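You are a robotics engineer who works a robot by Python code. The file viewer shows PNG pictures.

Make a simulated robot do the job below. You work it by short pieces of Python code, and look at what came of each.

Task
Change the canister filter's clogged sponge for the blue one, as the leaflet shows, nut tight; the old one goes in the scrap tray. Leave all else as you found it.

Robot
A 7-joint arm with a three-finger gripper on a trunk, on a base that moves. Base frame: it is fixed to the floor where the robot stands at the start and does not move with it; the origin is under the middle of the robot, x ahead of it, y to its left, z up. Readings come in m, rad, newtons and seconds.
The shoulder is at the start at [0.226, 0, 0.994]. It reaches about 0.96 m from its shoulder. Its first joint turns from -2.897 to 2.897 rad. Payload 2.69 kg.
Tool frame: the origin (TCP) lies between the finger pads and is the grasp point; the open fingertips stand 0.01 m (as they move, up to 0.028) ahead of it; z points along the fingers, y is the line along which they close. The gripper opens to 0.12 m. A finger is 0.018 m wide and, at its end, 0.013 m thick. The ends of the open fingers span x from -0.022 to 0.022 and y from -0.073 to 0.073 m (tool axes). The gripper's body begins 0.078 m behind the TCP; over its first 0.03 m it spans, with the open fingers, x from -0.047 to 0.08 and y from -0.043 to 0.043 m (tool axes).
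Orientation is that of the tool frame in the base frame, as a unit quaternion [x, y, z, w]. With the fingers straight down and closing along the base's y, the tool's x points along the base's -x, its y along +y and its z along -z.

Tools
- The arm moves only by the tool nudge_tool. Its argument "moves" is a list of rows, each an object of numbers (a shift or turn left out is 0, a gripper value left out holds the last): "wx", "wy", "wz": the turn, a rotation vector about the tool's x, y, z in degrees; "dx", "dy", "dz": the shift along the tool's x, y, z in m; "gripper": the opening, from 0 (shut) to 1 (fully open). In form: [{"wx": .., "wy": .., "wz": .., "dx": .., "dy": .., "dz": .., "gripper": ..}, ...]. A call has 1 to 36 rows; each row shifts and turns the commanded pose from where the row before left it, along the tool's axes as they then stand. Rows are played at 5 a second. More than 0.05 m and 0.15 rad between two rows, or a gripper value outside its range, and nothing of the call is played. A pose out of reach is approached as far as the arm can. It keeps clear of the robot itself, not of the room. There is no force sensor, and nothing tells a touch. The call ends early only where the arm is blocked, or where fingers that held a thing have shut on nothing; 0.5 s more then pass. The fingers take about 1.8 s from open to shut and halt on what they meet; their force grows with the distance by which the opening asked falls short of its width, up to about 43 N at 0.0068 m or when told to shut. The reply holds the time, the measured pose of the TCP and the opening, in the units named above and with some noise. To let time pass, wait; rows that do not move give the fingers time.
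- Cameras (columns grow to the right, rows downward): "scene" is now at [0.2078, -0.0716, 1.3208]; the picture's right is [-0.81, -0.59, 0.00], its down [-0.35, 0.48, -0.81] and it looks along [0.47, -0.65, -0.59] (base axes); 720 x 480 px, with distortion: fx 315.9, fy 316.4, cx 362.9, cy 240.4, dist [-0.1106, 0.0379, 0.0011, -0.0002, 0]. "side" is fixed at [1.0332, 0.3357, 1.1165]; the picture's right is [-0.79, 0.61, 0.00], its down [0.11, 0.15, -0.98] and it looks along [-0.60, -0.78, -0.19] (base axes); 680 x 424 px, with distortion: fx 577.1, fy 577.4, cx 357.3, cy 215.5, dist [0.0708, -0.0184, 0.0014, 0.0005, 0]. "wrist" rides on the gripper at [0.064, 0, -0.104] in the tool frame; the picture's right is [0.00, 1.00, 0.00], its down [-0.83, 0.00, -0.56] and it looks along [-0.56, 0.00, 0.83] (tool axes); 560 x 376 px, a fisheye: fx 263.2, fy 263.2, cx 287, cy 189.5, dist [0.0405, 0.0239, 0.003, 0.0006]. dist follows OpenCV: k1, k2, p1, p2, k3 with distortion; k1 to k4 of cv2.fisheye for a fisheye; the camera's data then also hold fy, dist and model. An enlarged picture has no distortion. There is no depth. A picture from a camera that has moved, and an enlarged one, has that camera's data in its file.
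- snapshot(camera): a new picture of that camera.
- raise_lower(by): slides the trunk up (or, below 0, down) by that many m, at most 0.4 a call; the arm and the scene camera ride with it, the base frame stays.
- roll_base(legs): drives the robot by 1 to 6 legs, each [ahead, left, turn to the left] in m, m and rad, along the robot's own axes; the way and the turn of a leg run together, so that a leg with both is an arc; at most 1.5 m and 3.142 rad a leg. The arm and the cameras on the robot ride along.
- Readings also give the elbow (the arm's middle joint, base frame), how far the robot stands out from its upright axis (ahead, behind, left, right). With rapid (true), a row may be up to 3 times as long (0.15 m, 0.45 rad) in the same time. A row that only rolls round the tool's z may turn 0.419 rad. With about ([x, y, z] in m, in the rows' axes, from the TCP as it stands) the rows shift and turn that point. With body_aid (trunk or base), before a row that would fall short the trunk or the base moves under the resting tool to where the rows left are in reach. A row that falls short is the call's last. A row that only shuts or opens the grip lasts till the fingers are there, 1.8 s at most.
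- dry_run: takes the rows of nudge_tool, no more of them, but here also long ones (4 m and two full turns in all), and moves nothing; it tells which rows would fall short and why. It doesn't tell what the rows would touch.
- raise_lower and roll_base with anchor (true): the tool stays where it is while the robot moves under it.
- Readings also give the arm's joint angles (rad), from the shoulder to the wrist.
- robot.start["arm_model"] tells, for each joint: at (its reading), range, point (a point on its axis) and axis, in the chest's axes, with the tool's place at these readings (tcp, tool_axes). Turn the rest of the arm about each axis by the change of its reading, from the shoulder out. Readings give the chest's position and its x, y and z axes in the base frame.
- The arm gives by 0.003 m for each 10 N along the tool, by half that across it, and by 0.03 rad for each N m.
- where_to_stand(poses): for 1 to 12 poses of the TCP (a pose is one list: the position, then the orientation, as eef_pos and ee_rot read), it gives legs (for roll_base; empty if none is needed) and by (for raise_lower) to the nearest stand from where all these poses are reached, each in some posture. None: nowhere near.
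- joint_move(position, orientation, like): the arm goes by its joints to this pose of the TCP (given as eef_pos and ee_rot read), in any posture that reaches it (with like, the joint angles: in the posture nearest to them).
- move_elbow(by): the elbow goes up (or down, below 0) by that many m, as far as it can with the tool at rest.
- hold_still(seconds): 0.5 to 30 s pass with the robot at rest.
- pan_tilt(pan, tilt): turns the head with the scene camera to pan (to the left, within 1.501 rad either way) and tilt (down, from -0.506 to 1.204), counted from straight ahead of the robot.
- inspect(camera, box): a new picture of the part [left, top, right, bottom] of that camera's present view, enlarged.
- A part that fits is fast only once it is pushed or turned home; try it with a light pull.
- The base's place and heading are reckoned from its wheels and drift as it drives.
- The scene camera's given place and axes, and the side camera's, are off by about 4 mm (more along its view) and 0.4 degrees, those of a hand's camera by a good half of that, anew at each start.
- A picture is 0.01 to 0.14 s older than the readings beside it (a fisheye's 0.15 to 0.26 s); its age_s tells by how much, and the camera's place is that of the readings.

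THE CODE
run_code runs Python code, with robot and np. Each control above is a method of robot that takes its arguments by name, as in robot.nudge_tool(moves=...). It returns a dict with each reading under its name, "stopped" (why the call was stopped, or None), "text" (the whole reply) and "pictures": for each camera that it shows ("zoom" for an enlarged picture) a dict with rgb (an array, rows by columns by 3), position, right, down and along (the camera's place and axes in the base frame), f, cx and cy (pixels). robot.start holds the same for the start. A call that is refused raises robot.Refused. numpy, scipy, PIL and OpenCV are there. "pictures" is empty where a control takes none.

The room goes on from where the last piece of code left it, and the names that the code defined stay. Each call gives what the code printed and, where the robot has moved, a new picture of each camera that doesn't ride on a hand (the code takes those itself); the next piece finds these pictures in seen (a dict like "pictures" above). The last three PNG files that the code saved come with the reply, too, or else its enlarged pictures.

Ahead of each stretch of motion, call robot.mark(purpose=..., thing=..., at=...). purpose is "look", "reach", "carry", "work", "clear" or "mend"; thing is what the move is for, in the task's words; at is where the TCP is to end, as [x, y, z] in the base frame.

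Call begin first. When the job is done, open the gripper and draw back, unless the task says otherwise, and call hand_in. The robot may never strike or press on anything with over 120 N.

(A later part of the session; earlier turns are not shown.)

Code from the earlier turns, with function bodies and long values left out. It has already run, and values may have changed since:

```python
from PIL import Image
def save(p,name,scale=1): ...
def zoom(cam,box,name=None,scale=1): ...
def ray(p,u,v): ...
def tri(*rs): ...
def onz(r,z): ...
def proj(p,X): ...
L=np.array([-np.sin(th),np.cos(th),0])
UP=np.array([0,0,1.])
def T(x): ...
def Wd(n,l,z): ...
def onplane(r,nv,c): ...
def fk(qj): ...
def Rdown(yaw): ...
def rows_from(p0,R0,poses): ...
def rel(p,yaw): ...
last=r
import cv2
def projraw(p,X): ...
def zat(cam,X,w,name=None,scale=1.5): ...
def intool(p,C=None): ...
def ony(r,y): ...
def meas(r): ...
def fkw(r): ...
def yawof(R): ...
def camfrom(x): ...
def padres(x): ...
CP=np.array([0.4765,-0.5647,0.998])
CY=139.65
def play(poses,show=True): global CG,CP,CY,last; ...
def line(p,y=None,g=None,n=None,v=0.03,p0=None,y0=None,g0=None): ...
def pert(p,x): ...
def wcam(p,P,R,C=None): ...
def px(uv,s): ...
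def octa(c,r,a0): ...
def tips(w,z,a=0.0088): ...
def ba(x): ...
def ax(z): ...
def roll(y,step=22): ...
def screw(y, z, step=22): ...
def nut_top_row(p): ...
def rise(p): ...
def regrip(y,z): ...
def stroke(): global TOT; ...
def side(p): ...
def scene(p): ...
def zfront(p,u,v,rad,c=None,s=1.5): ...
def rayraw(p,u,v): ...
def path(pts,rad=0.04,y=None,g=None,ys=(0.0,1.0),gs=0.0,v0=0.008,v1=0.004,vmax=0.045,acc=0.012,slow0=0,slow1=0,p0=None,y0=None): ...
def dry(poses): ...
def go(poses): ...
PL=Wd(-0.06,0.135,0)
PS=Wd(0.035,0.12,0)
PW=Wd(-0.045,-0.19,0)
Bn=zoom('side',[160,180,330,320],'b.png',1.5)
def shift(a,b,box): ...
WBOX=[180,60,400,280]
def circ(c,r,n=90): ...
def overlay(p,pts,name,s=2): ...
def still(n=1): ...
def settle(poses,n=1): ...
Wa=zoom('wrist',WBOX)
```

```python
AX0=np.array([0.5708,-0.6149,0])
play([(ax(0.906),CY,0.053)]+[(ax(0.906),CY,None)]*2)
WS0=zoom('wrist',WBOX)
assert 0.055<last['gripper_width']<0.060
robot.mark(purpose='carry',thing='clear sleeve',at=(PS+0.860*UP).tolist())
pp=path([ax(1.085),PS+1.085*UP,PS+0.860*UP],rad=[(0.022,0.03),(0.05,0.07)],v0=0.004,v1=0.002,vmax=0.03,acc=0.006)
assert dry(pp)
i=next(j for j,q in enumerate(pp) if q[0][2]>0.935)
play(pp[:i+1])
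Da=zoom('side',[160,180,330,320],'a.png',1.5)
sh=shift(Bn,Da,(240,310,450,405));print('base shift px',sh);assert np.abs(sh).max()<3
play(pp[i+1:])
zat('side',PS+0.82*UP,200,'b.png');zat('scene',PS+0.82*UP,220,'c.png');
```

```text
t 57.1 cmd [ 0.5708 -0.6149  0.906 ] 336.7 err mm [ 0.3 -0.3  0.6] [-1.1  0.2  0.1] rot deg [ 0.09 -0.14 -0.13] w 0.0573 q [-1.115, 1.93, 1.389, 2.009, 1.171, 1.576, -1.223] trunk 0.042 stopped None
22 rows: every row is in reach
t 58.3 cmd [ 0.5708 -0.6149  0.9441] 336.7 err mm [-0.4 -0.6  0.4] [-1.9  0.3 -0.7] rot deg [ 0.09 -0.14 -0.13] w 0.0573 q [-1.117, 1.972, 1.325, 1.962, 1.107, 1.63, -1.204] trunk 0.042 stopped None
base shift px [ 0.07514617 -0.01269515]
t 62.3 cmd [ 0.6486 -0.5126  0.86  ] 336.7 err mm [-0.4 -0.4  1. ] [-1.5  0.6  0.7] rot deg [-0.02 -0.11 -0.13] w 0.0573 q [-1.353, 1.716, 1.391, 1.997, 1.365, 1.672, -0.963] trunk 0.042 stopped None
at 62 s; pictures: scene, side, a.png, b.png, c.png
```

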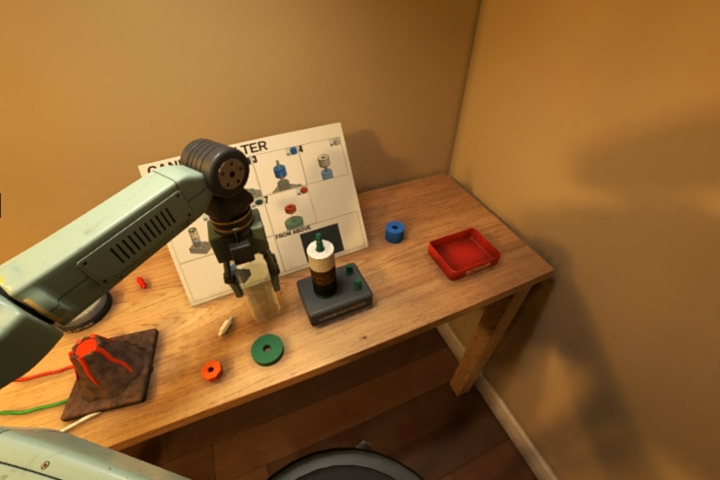

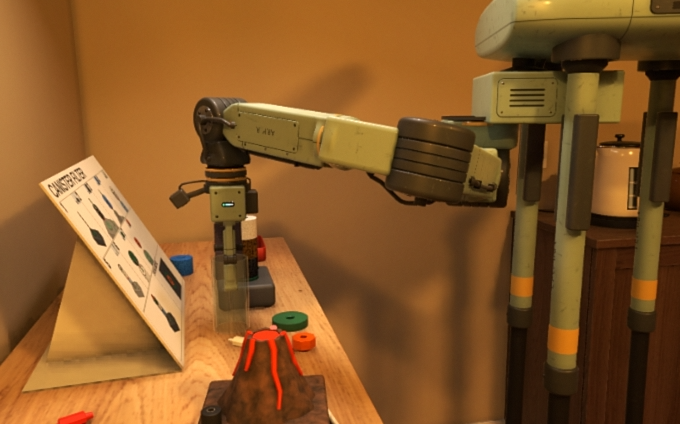

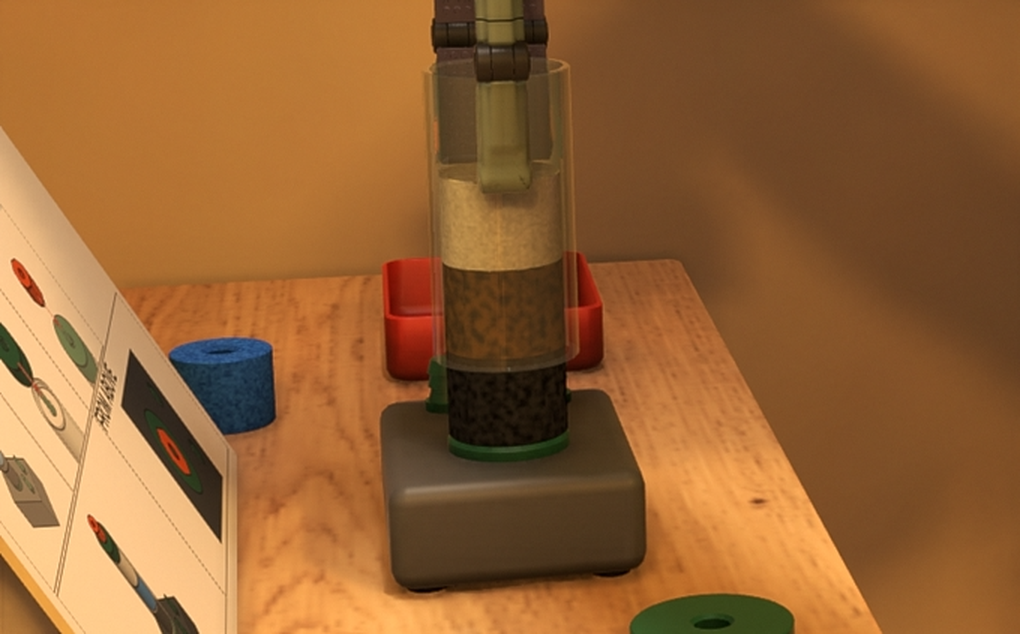

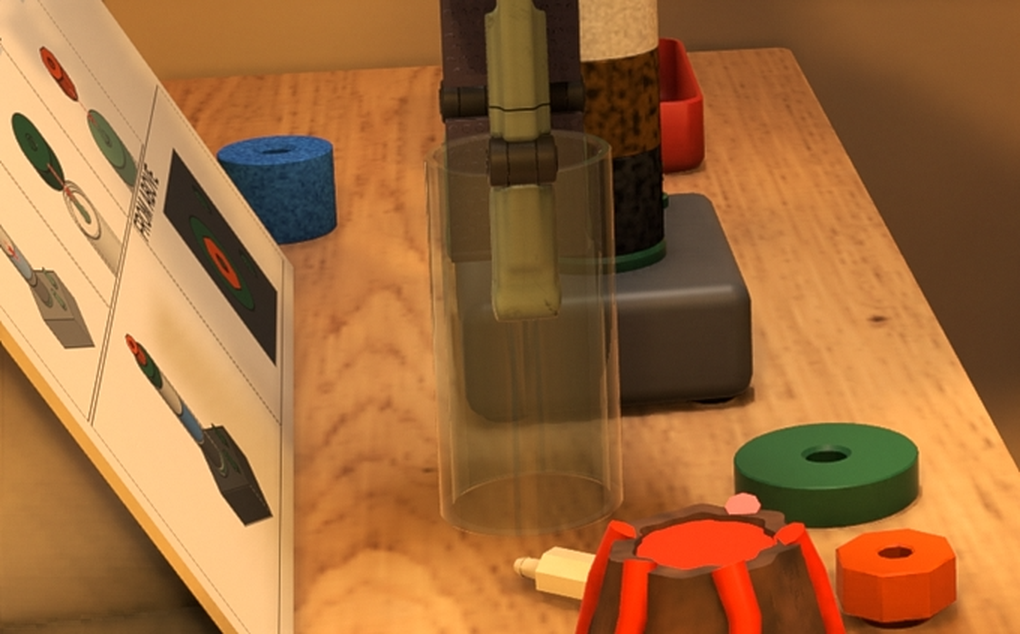

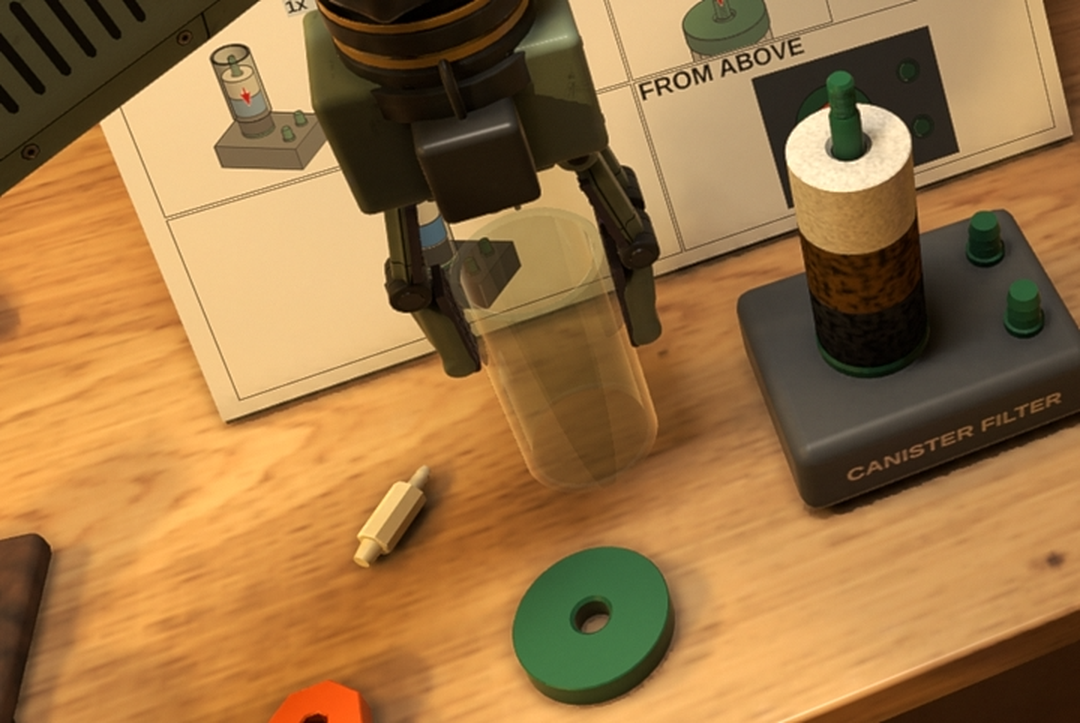

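```python
robot.mark(purpose='clear',thing='clear sleeve',at=(PS+0.93*UP).tolist())
play([(CP,CY,0.074)])
robot.mark(purpose='reach',thing='white ring',at=ax(0.916).tolist())
go(path([PS+1.015*UP,ax(1.015),ax(0.916)],rad=[(0.07,0.06),(0.04,0.035)],v0=0.01,v1=0.005)+[(ax(0.916),CY,0.0435)])
WW0=zoom('wrist',WBOX,'a.png',1.5)
assert 0.044<last['gripper_width']<0.050
robot.mark(purpose='carry',thing='white ring',at=(PW+0.792*UP).tolist())
go(path([ax(1.02),PW+1.0*UP,PW+0.792*UP],rad=[(0.026,0.04),(0.08,0.11)],v0=0.004,v1=0.002,vmax=0.04,acc=0.008))
zat('scene',PW+0.78*UP,120,'b.png');zat('scene',ax(0.88),160,'c.png');
```

```text
t 63.1 cmd [ 0.6486 -0.5126  0.86  ] 336.7 err mm [0.3 0.  0.2] [-1.   0.7 -1.1] rot deg [ 0.09 -0.14 -0.13] w 0.0735 q [-1.353, 1.716, 1.395, 1.997, 1.367, 1.67, -0.963] trunk 0.042 stopped None
12 rows: every row is in reach
t 66.4 cmd [ 0.5708 -0.6149  0.916 ] 336.7 err mm [-0.7  0.3 -0.1] [-1.6  1.3 -0.6] rot deg [ 0.09 -0.14 -0.13] w 0.0463 q [-1.105, 1.883, 1.339, 2.0, 1.19, 1.644, -1.243] trunk 0.042 stopped None
17 rows: every row is in reach
t 70.1 cmd [ 0.4525 -0.7657  0.792 ] 336.7 err mm [-1.1  0.4  1.3] [-1.5  0.3  0.7] rot deg [ 0.09 -0.14 -0.13] w 0.0463 q [-0.585, 1.803, 1.641, 1.948, 1.381, 1.424, -1.637] trunk 0.042 stopped None
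at 70 s; pictures: scene, side, a.png, b.png, c.png
```

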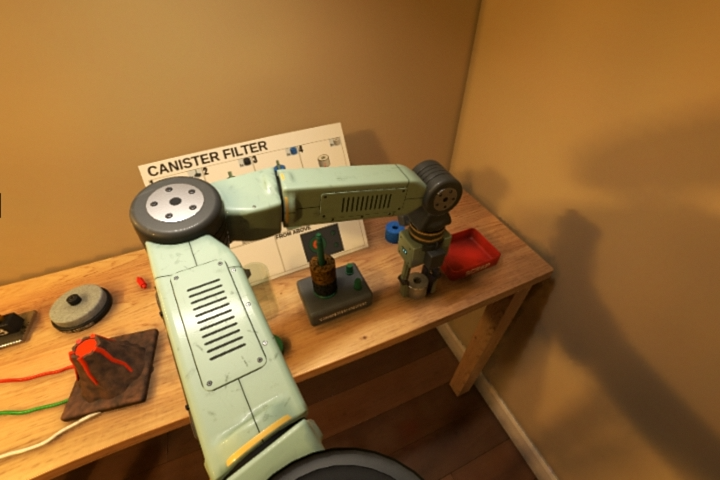

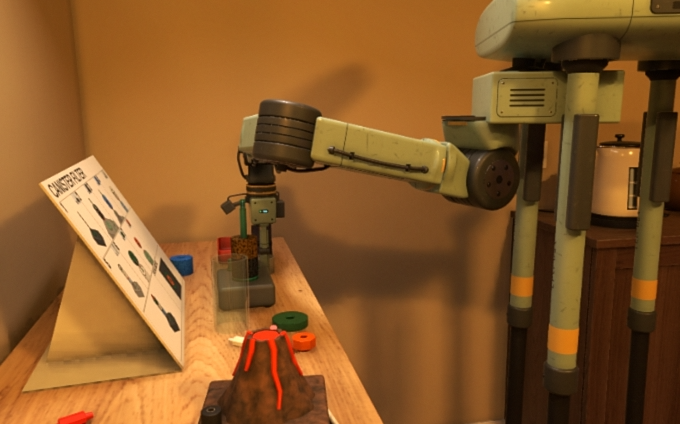

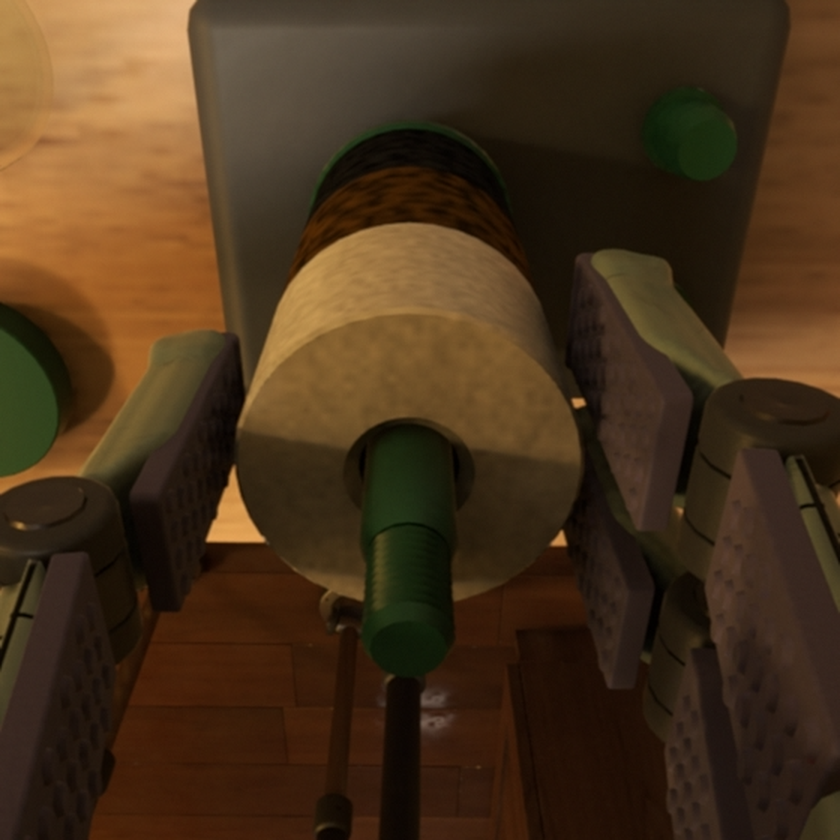

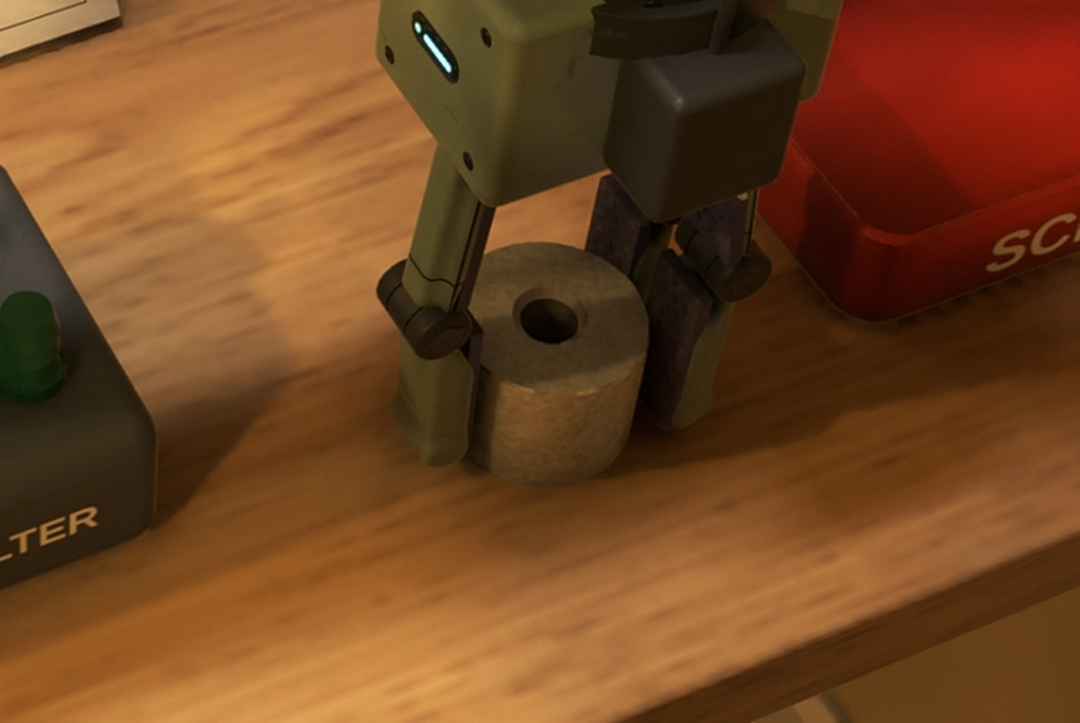

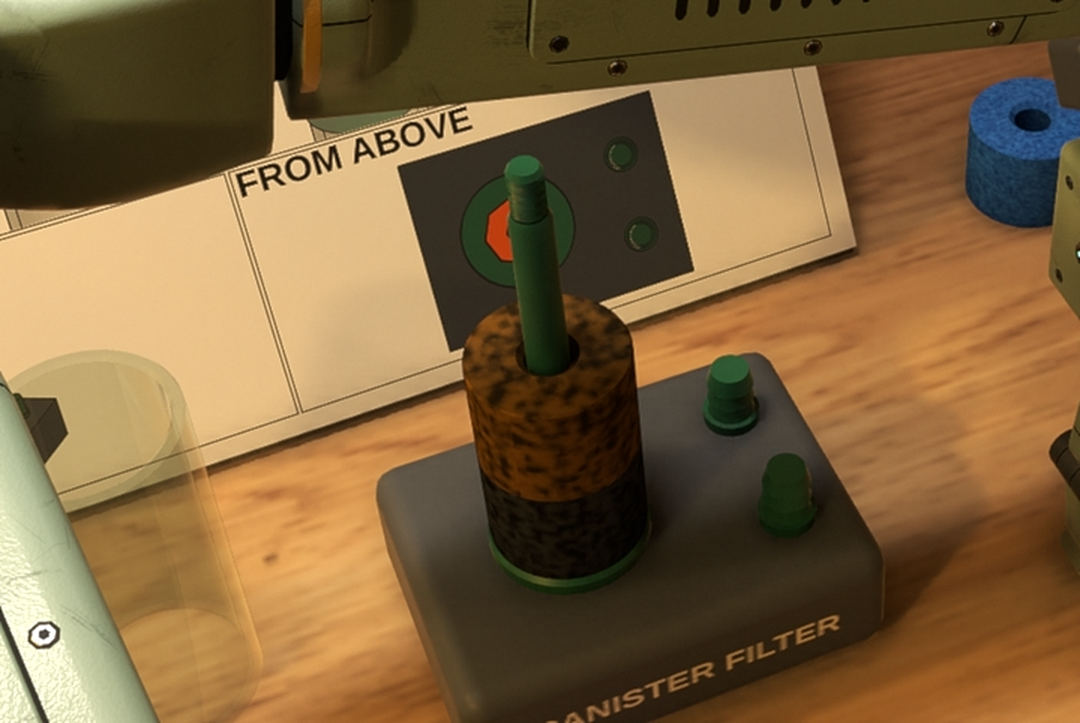

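```python
print('elbow',last['elbow'],T(last['elbow']))
robot.mark(purpose='clear',thing='white ring',at=(PW+0.86*UP).tolist())
play([(CP,CY,0.066)])
robot.mark(purpose='reach',thing='clogged sponge',at=ax(0.885).tolist())
go(path([PW+1.0*UP,ax(1.015),ax(0.885)],rad=[(0.11,0.08),(0.045,0.03)],v0=0.01,v1=0.004)+[(ax(0.885),CY,0.0435)])
WB0=zoom('wrist',WBOX,'a.png',1.5)
St=zat('scene',[0.5,-0.9,0.78],170,'b.png')
Da=zoom('side',[180,180,310,265],'c.png',1.5)
```

```text
elbow [0.5847, -0.433, 1.076] [-0.0551964   0.16785663  1.076     ]
t 70.9 cmd [ 0.4525 -0.7657  0.792 ] 336.7 err mm [-1.  -1.5  0. ] [-1.7 -0.1 -0.6] rot deg [ 0.09 -0.14 -0.13] w 0.0659 q [-0.585, 1.801, 1.642, 1.948, 1.382, 1.422, -1.637] trunk 0.042 stopped None
16 rows: every row is in reach
t 75.2 cmd [ 0.5708 -0.6149  0.885 ] 336.7 err mm [-0.4  0.5 -1.1] [-1.5  0.8 -0.6] rot deg [ 0.09 -0.14 -0.13] w 0.0464 q [-1.093, 1.791, 1.361, 2.035, 1.281, 1.656, -1.274] trunk 0.042 stopped None
at 75 s; pictures: scene, side, a.png, b.png, c.png
```

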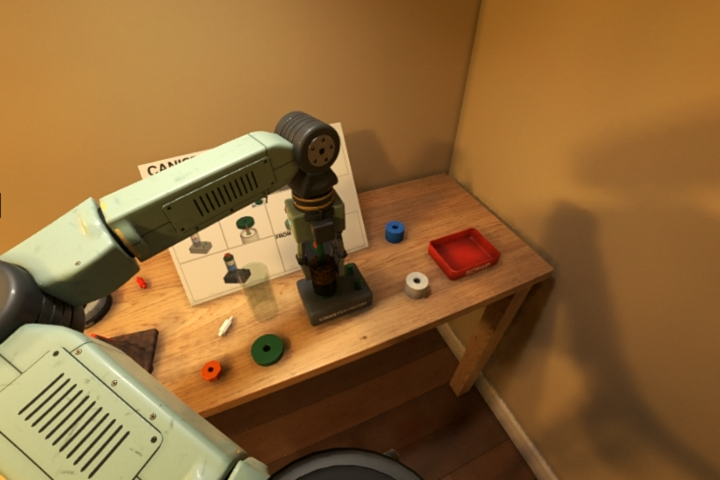

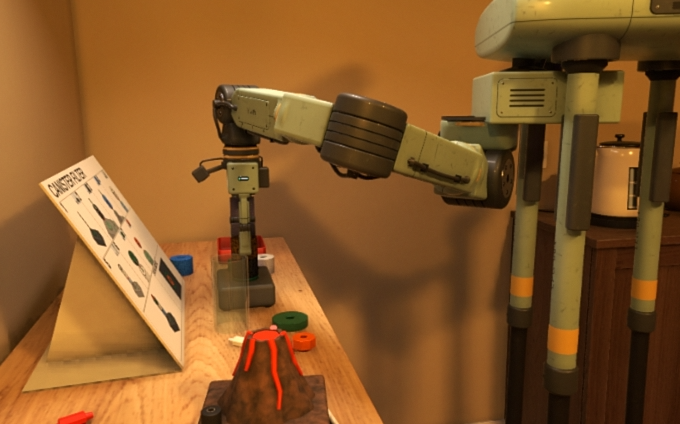

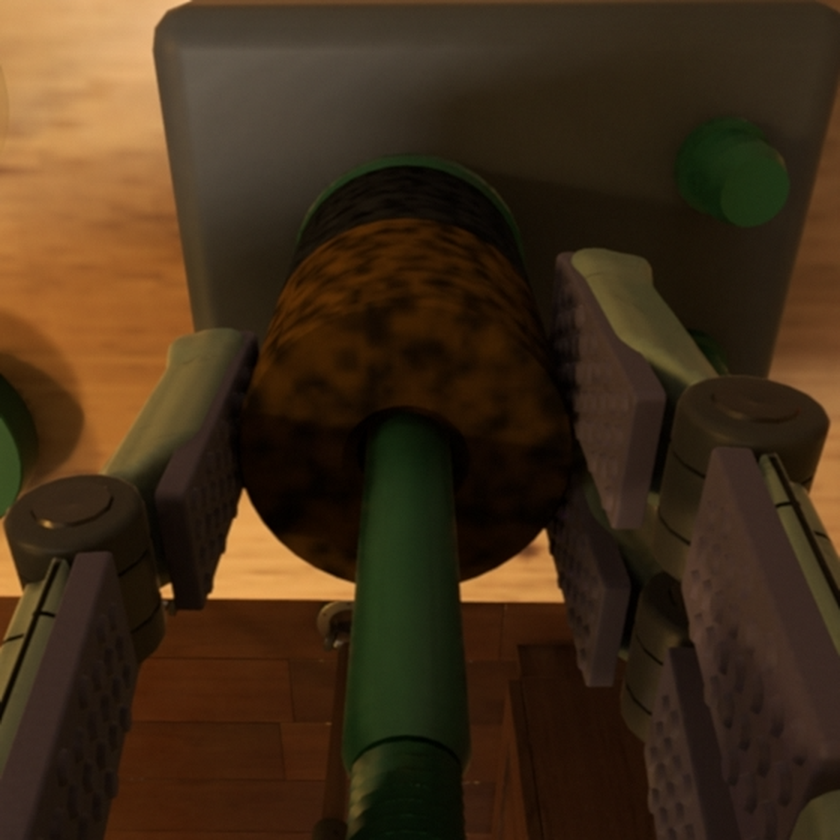

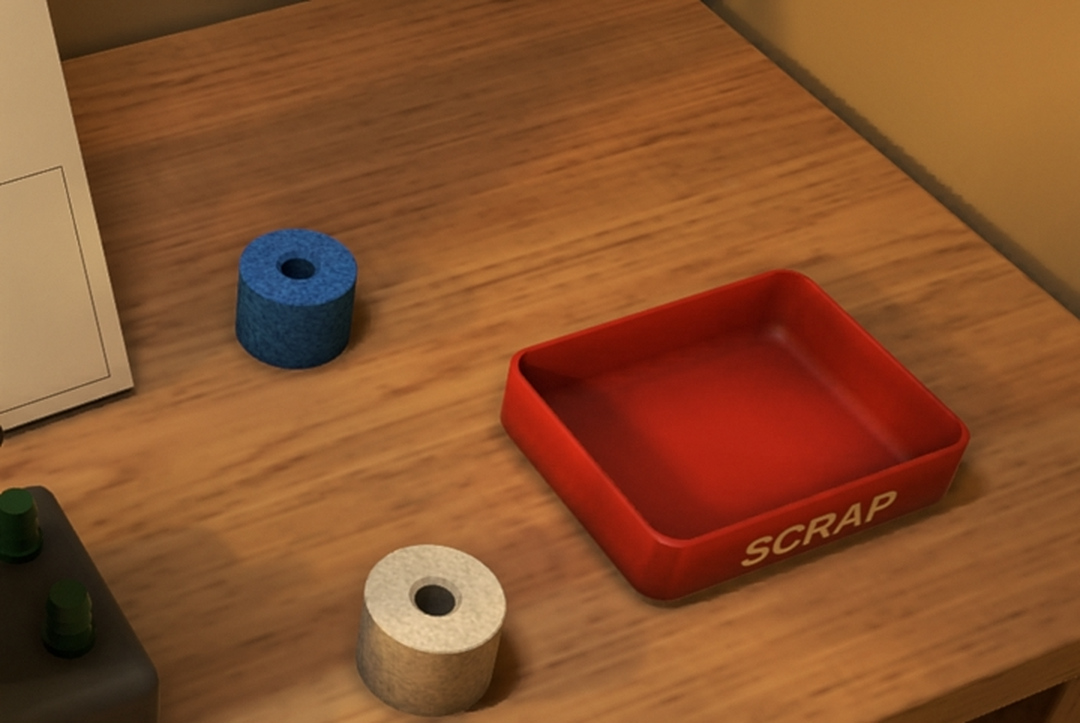

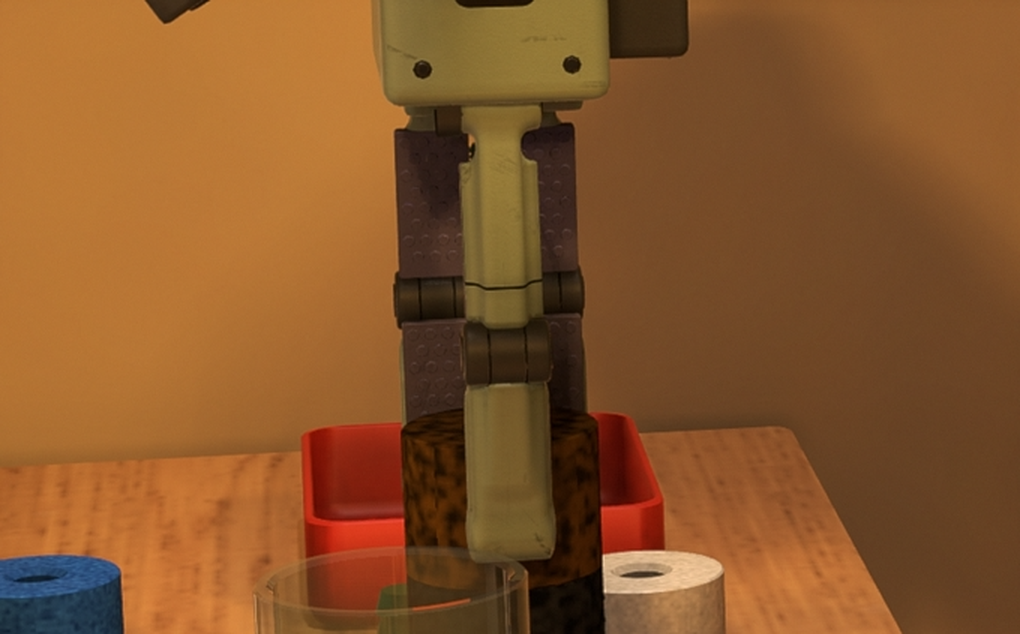

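```python
sc=scene(St)
wt=onz(ray(sc,*px((435,596),1.5)),0.7945);print('white',wt,PW, tri(ray(sc,*px((435,596),1.5)),ray(side(Da),*px((641,571),1.5))))
bt=onz(ray(sc,*px((297,266),1.5)),0.7945);print('blue',bt,T(bt),tri(ray(sc,*px((297,266),1.5)),ray(side(Da),*px((35,575),1.5))))
tc=np.array([onz(ray(sc,*px(uv,1.5)),0.79) for uv in [(508,353),(790,264),(975,437),(668,550)]]);print([T(c).round(3) for c in tc],tc.mean(0))
print('leaf corner',T(onz(ray(sc,*px((134,392),1.5)),0.759)),'wall',T(onz(ray(sc,*px((900,165),1.5)),0.759)),'elbow',last['elbow'])
PTR=tc.mean(0)*[1,1,0]+0.003*L;PB=bt*[1,1,0]
robot.mark(purpose='carry',thing='clogged sponge',at=(PTR+0.801*UP).tolist())
pp=path([ax(1.025),PTR+0.99*UP,PTR+0.801*UP],rad=[(0.026,0.05),(0.14,0.11)],v0=0.004,v1=0.002,vmax=0.04,acc=0.008)
assert dry(pp)
i=max(j for j,q in enumerate(pp) if q[0][2]>0.85)
play(pp[:i+1]);print('elbow',last['elbow'])
if last['elbow'][2]>1.06:
    play(path([PTR+0.801*UP],v0=0.012,v1=0.002));print('elbow',last['elbow'])
zat('scene',PTR+0.78*UP,120,'b.png');zoom('wrist',[120,20,460,300],'a.png',1.5);
```

```text
white [ 0.45204642 -0.76514869  0.7945    ] [ 0.45251627 -0.76570526  0.        ] (array([ 0.45322975, -0.76681922,  0.7934671 ]), [np.float64(0.0009040431207450926), np.float64(0.0009040431207449576)])
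blue [ 0.59339813 -0.86900483  0.7945    ] [ 0.12525211 -0.22914993  0.7945    ] (array([ 0.59549379, -0.87159954,  0.79305217]), [np.float64(0.0010728639245201062), np.float64(0.0010728639245201053)])
[array([ 0.05 , -0.282,  0.79 ]), array([ 0.048, -0.415,  0.79 ]), array([-0.059, -0.414,  0.79 ]), array([-0.058, -0.277,  0.79 ])] [ 0.42732928 -0.9259615   0.79      ]
leaf corner [ 0.11915014 -0.15418243  0.759     ] wall [ 0.10991182 -0.53646417  0.759     ] elbow [0.5744, -0.2562, 1.0819]
21 rows: every row is in reach
t 79.2 cmd [ 0.4285 -0.9232  0.852 ] 336.7 err mm [ 0.1 -0.6 -0.4] [ 0.4  0.4 -1.6] rot deg [ 0.09 -0.14 -0.13] w 0.0464 q [-0.138, 1.826, 1.646, 1.353, 1.307, 1.557, -1.499] trunk 0.042 stopped None
elbow [0.5133, -0.571, 1.0829]
t 80.3 cmd [ 0.4285 -0.9232  0.801 ] 336.7 err mm [-1.4 -0.1  0.6] [-1.4  0.8  0.4] rot deg [ 0.09 -0.14 -0.13] w 0.0464 q [-0.141, 1.766, 1.696, 1.386, 1.356, 1.487, -1.518] trunk 0.042 stopped None
elbow [0.5194, -0.5756, 1.0583]
at 80 s; pictures: scene, side, b.png, a.png
```

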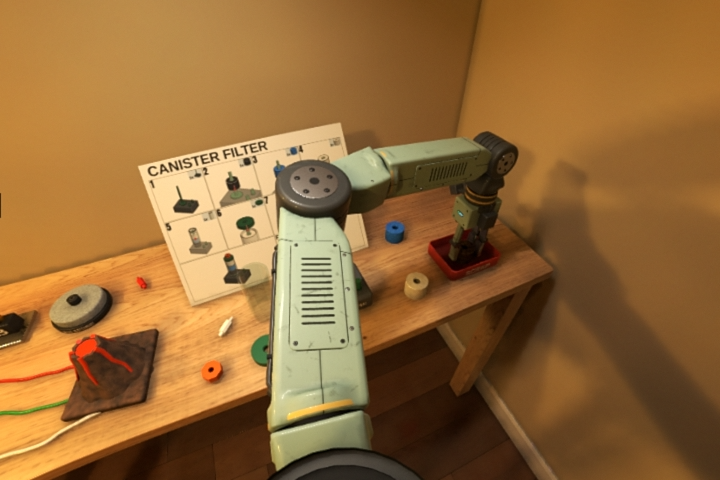

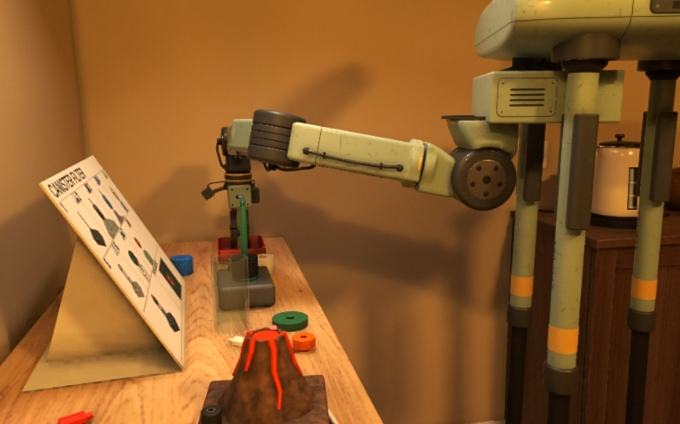

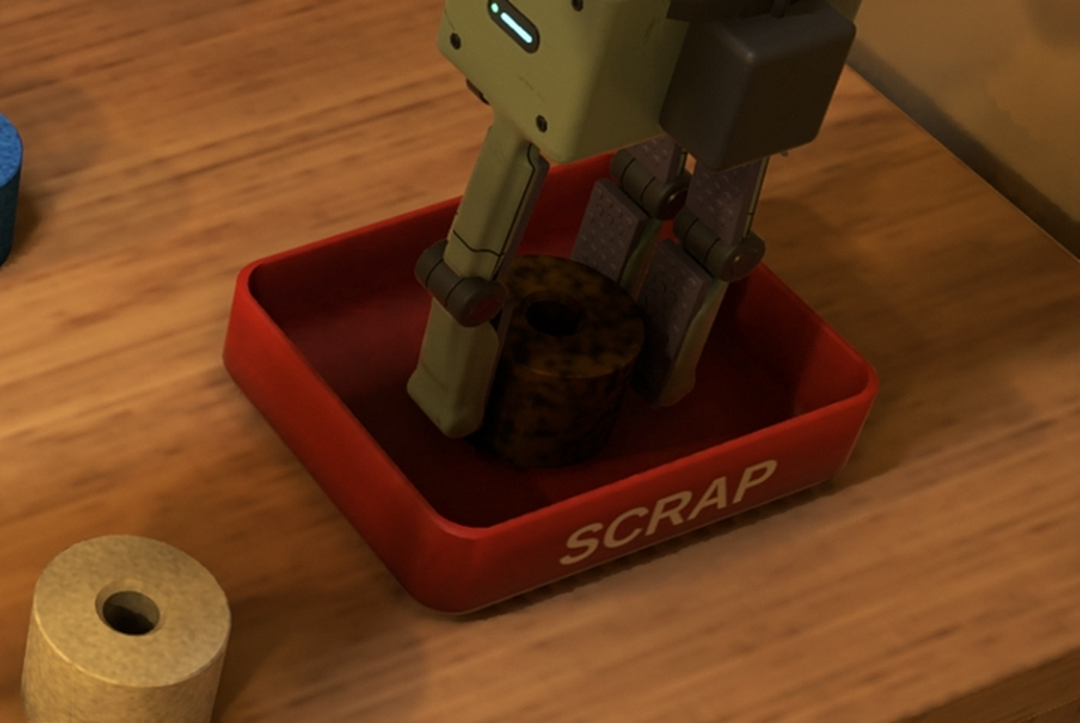

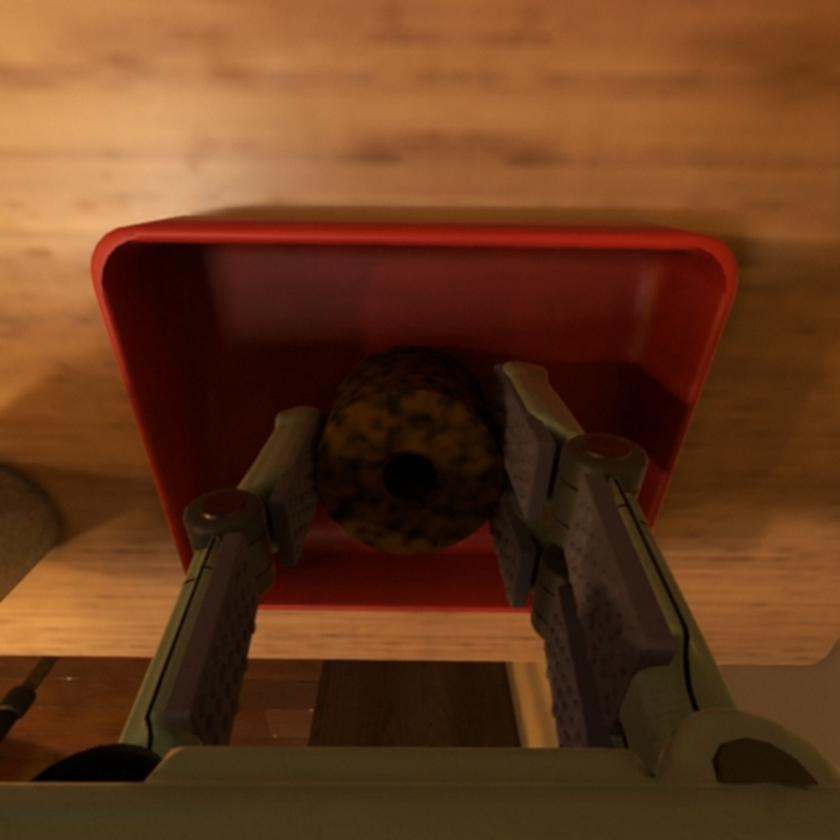

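```python
PB=np.array([0.5946,-0.8698,0])
robot.mark(purpose='clear',thing='clogged sponge',at=(PTR+0.86*UP).tolist())
play([(CP,CY,0.066)])
robot.mark(purpose='reach',thing='blue sponge',at=(PB+0.797*UP).tolist())
go(settle(path([PTR+0.88*UP,PB+0.88*UP,PB+0.797*UP],rad=[(0.05,0.07),(0.07,0.05)],v0=0.01,v1=0.004)));print(last['elbow'])
Wa=zoom('wrist',WBOX)
overlay(wcam(Wa,CP,Rdown(CY)),[circ(PB+0.7945*UP,0.0235),circ(PB+0.7945*UP,0.007,20)],'a.png')
```

```text
t 81.0 cmd [ 0.4285 -0.9232  0.801 ] 336.7 err mm [-1.9  0.5 -1.1] [-0.8  0.6 -1. ] rot deg [ 0.09 -0.14 -0.13] w 0.066 q [-0.141, 1.765, 1.698, 1.386, 1.358, 1.485, -1.52] trunk 0.042 stopped None
11 rows: every row is in reach
t 83.5 cmd [ 0.5946 -0.8698  0.797 ] 336.7 err mm [ 0.   0.9 -1.1] [-0.9  1.2 -1.8] rot deg [ 0.09 -0.14 -0.13] w 0.066 q [-0.358, 1.737, 1.702, 1.253, 1.374, 1.501, -1.173] trunk 0.042 stopped None
[0.5609, -0.5072, 1.0497]
at 84 s; pictures: scene, side, a.png
```

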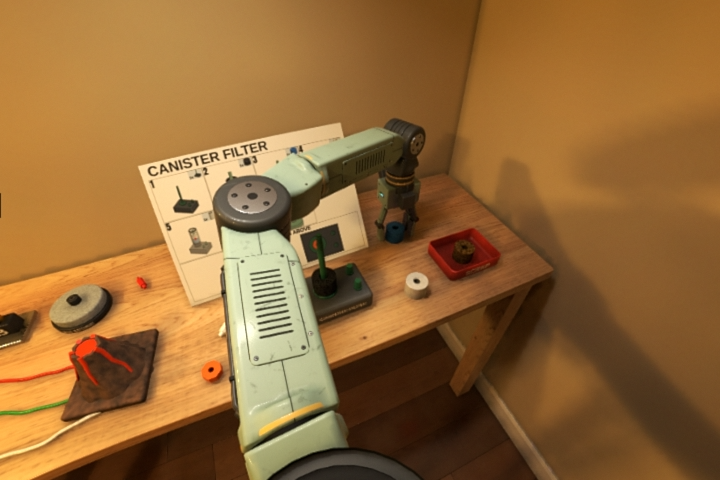

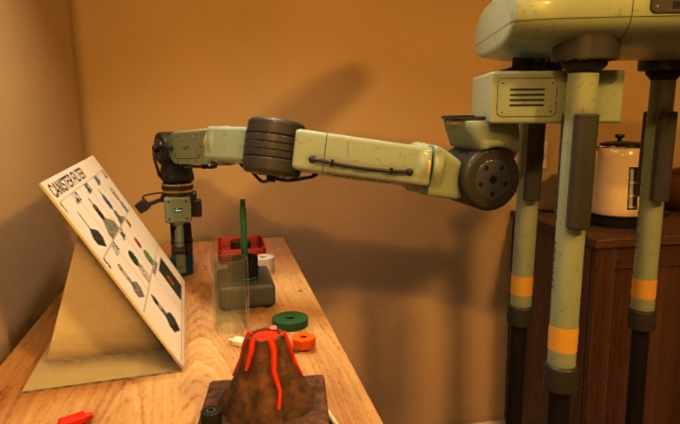

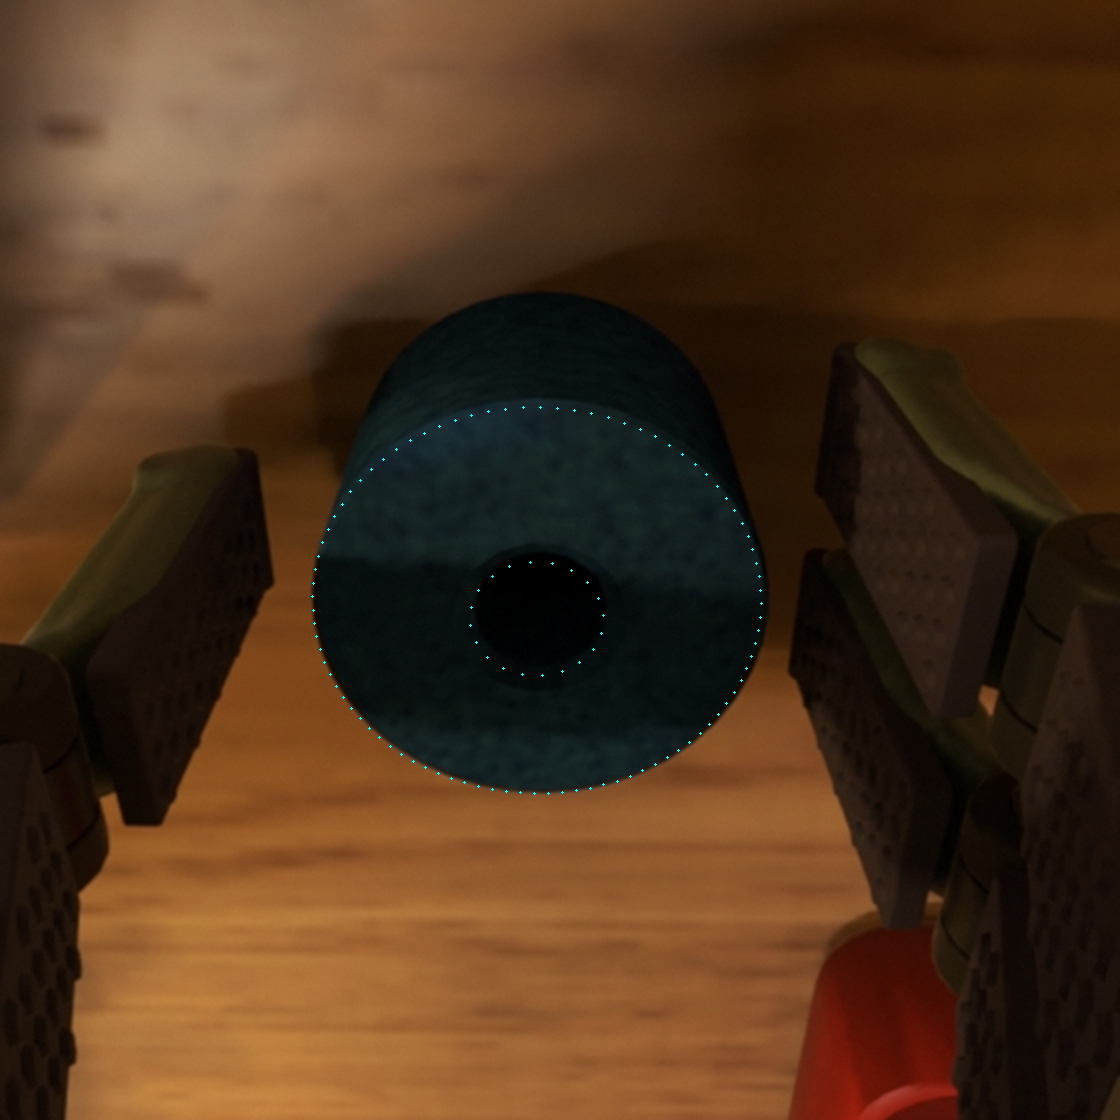

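```python
play([(CP,CY,0.0425)])
assert 0.044<last['gripper_width']<0.050
robot.mark(purpose='carry',thing='blue sponge',at=ax(0.885).tolist())
go(settle(path([PB+1.01*UP,ax(1.03),ax(0.997)],rad=[(0.16,0.12),(0.05,0.028)],v0=0.008,v1=0.004)))
def check_hover(zb,zt_,r):
    global Wa,Da,Sa
    Wa=zoom('wrist',WBOX)
    overlay(wcam(Wa,CP,Rdown(CY)),[circ(CP*[1,1,0]+zt_*UP,r),circ(CP*[1,1,0]+zb*UP,r),circ(CP*[1,1,0]+zt_*UP,0.007,20),circ(ax(0.8105),0.024)],'a.png',1.5)
    Da=zoom('side',[190,160,300,230]);overlay(side(Da),[circ(ax(zb),r),circ(ax(zt_),r),circ(ax(0.9522),0.004,12)],'b.png',1.5)
    Sa=zat('scene',ax(0.96),120);overlay(scene(Sa),[circ(ax(zb),r),circ(ax(zt_),r),circ(ax(0.9),0.006,20),circ(ax(0.92),0.006,20)],'c.png',1.5)
check_hover(0.959,0.995,0.0237)
```

```text
t 84.7 cmd [ 0.5946 -0.8698  0.797 ] 336.7 err mm [ 0.   0.8 -1.1] [-0.9  1.2 -1.8] rot deg [ 0.09 -0.14 -0.13] w 0.0458 q [-0.358, 1.737, 1.702, 1.253, 1.374, 1.501, -1.173] trunk 0.042 stopped None
15 rows: every row is in reach
t 87.9 cmd [ 0.5708 -0.6149  0.997 ] 336.7 err mm [-0.7 -0.3  0.4] [-1.  -0.3  0.1] rot deg [ 0.09 -0.14 -0.13] w 0.0458 q [-1.096, 1.991, 1.22, 1.876, 1.059, 1.751, -1.199] trunk 0.042 stopped None
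at 88 s; pictures: scene, side, a.png, b.png, c.png
```

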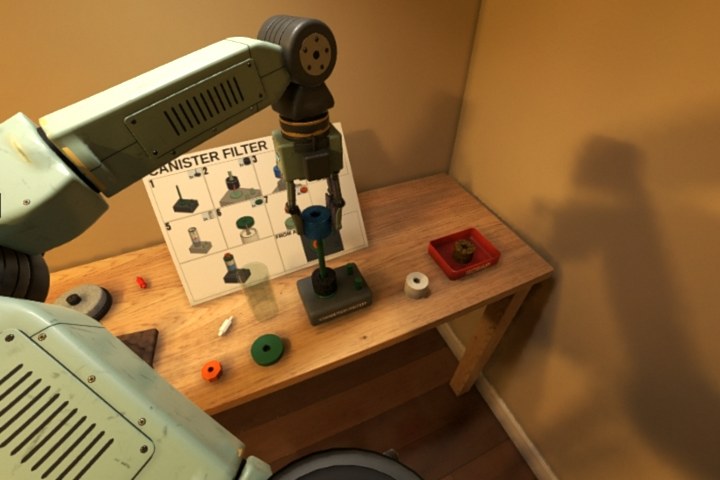

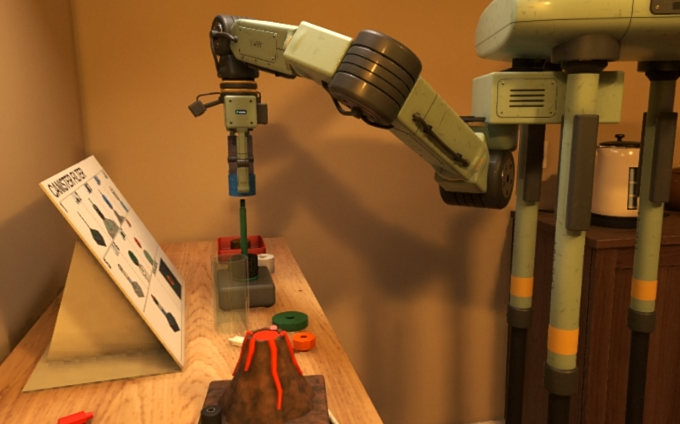

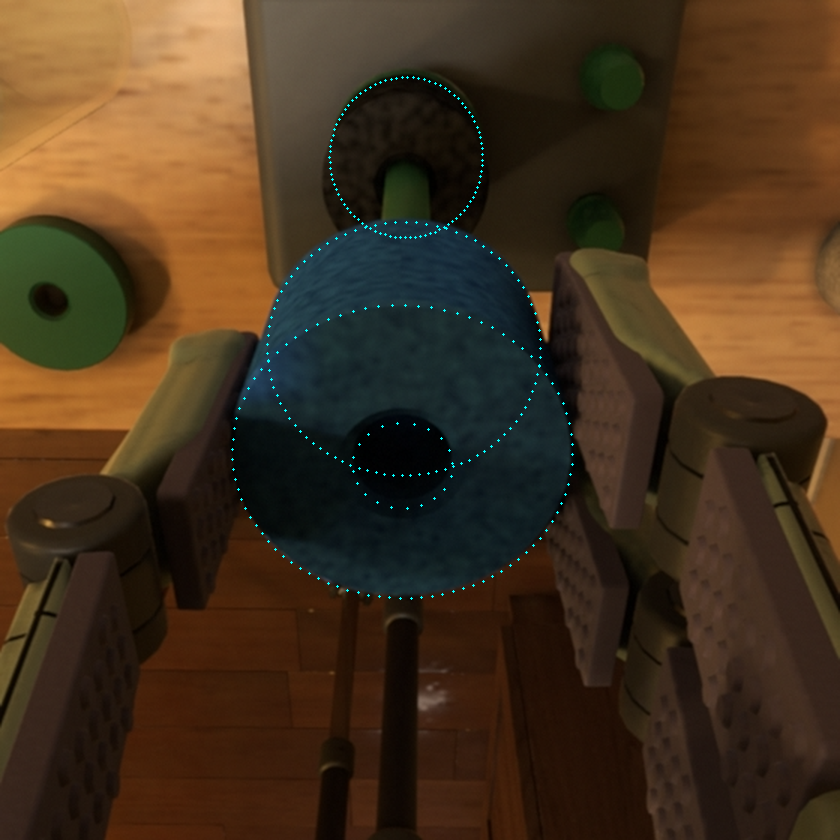

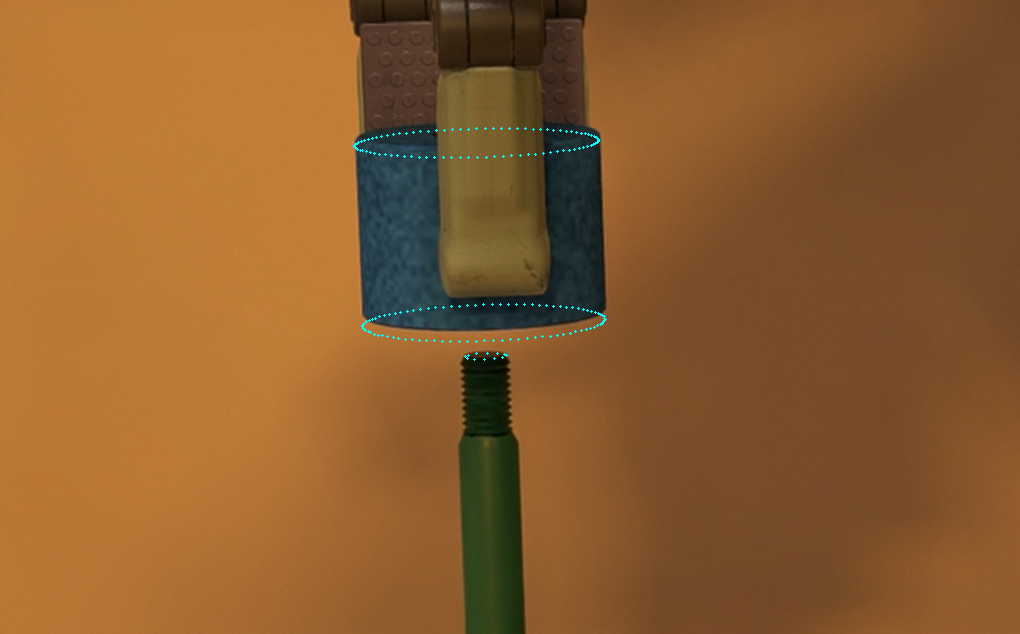

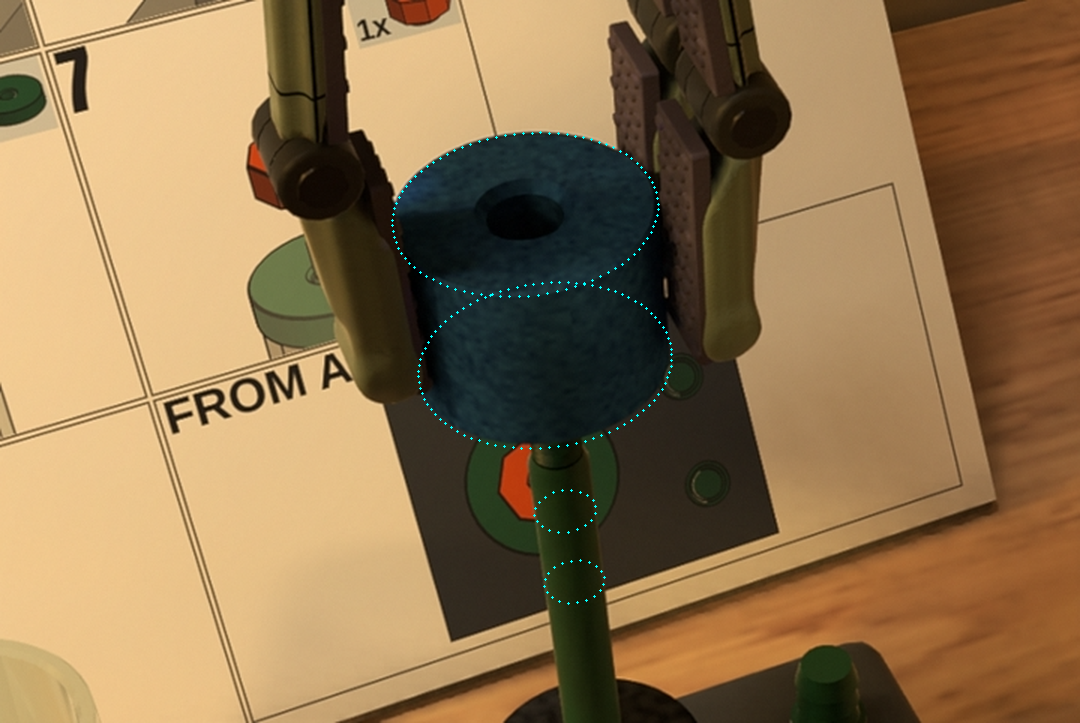

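```python
def zerr(): return 0.5*(meas(last)[0][2]+fkw(last)[0][2])-CP[2]
play(path([ax(0.965)],v0=0.004,v1=0.006,vmax=0.008))
assert zerr()<0.003
play(path([ax(0.883)],v0=0.008,v1=0.002,vmax=0.02,acc=0.006))
Da=zoom('side',[180,180,310,265],'b.png',1.5);zat('scene',ax(0.86),120,'c.png');
```

```text
t 89.2 cmd [ 0.5708 -0.6149  0.965 ] 336.7 err mm [-1.5  0.2  0.3] [-0.6  0.1 -0.2] rot deg [ 0.09 -0.14 -0.13] w 0.0458 q [-1.105, 1.955, 1.267, 1.932, 1.103, 1.7, -1.213] trunk 0.042 stopped None
t 90.9 cmd [ 0.5708 -0.6149  0.883 ] 336.7 err mm [ 0.  -0.6  0. ] [-0.6 -1.6  0.7] rot deg [ 0.09 -0.14 -0.13] w 0.0458 q [-1.103, 1.857, 1.401, 2.035, 1.243, 1.59, -1.255] trunk 0.042 stopped None
at 91 s; pictures: scene, side, b.png, c.png
```

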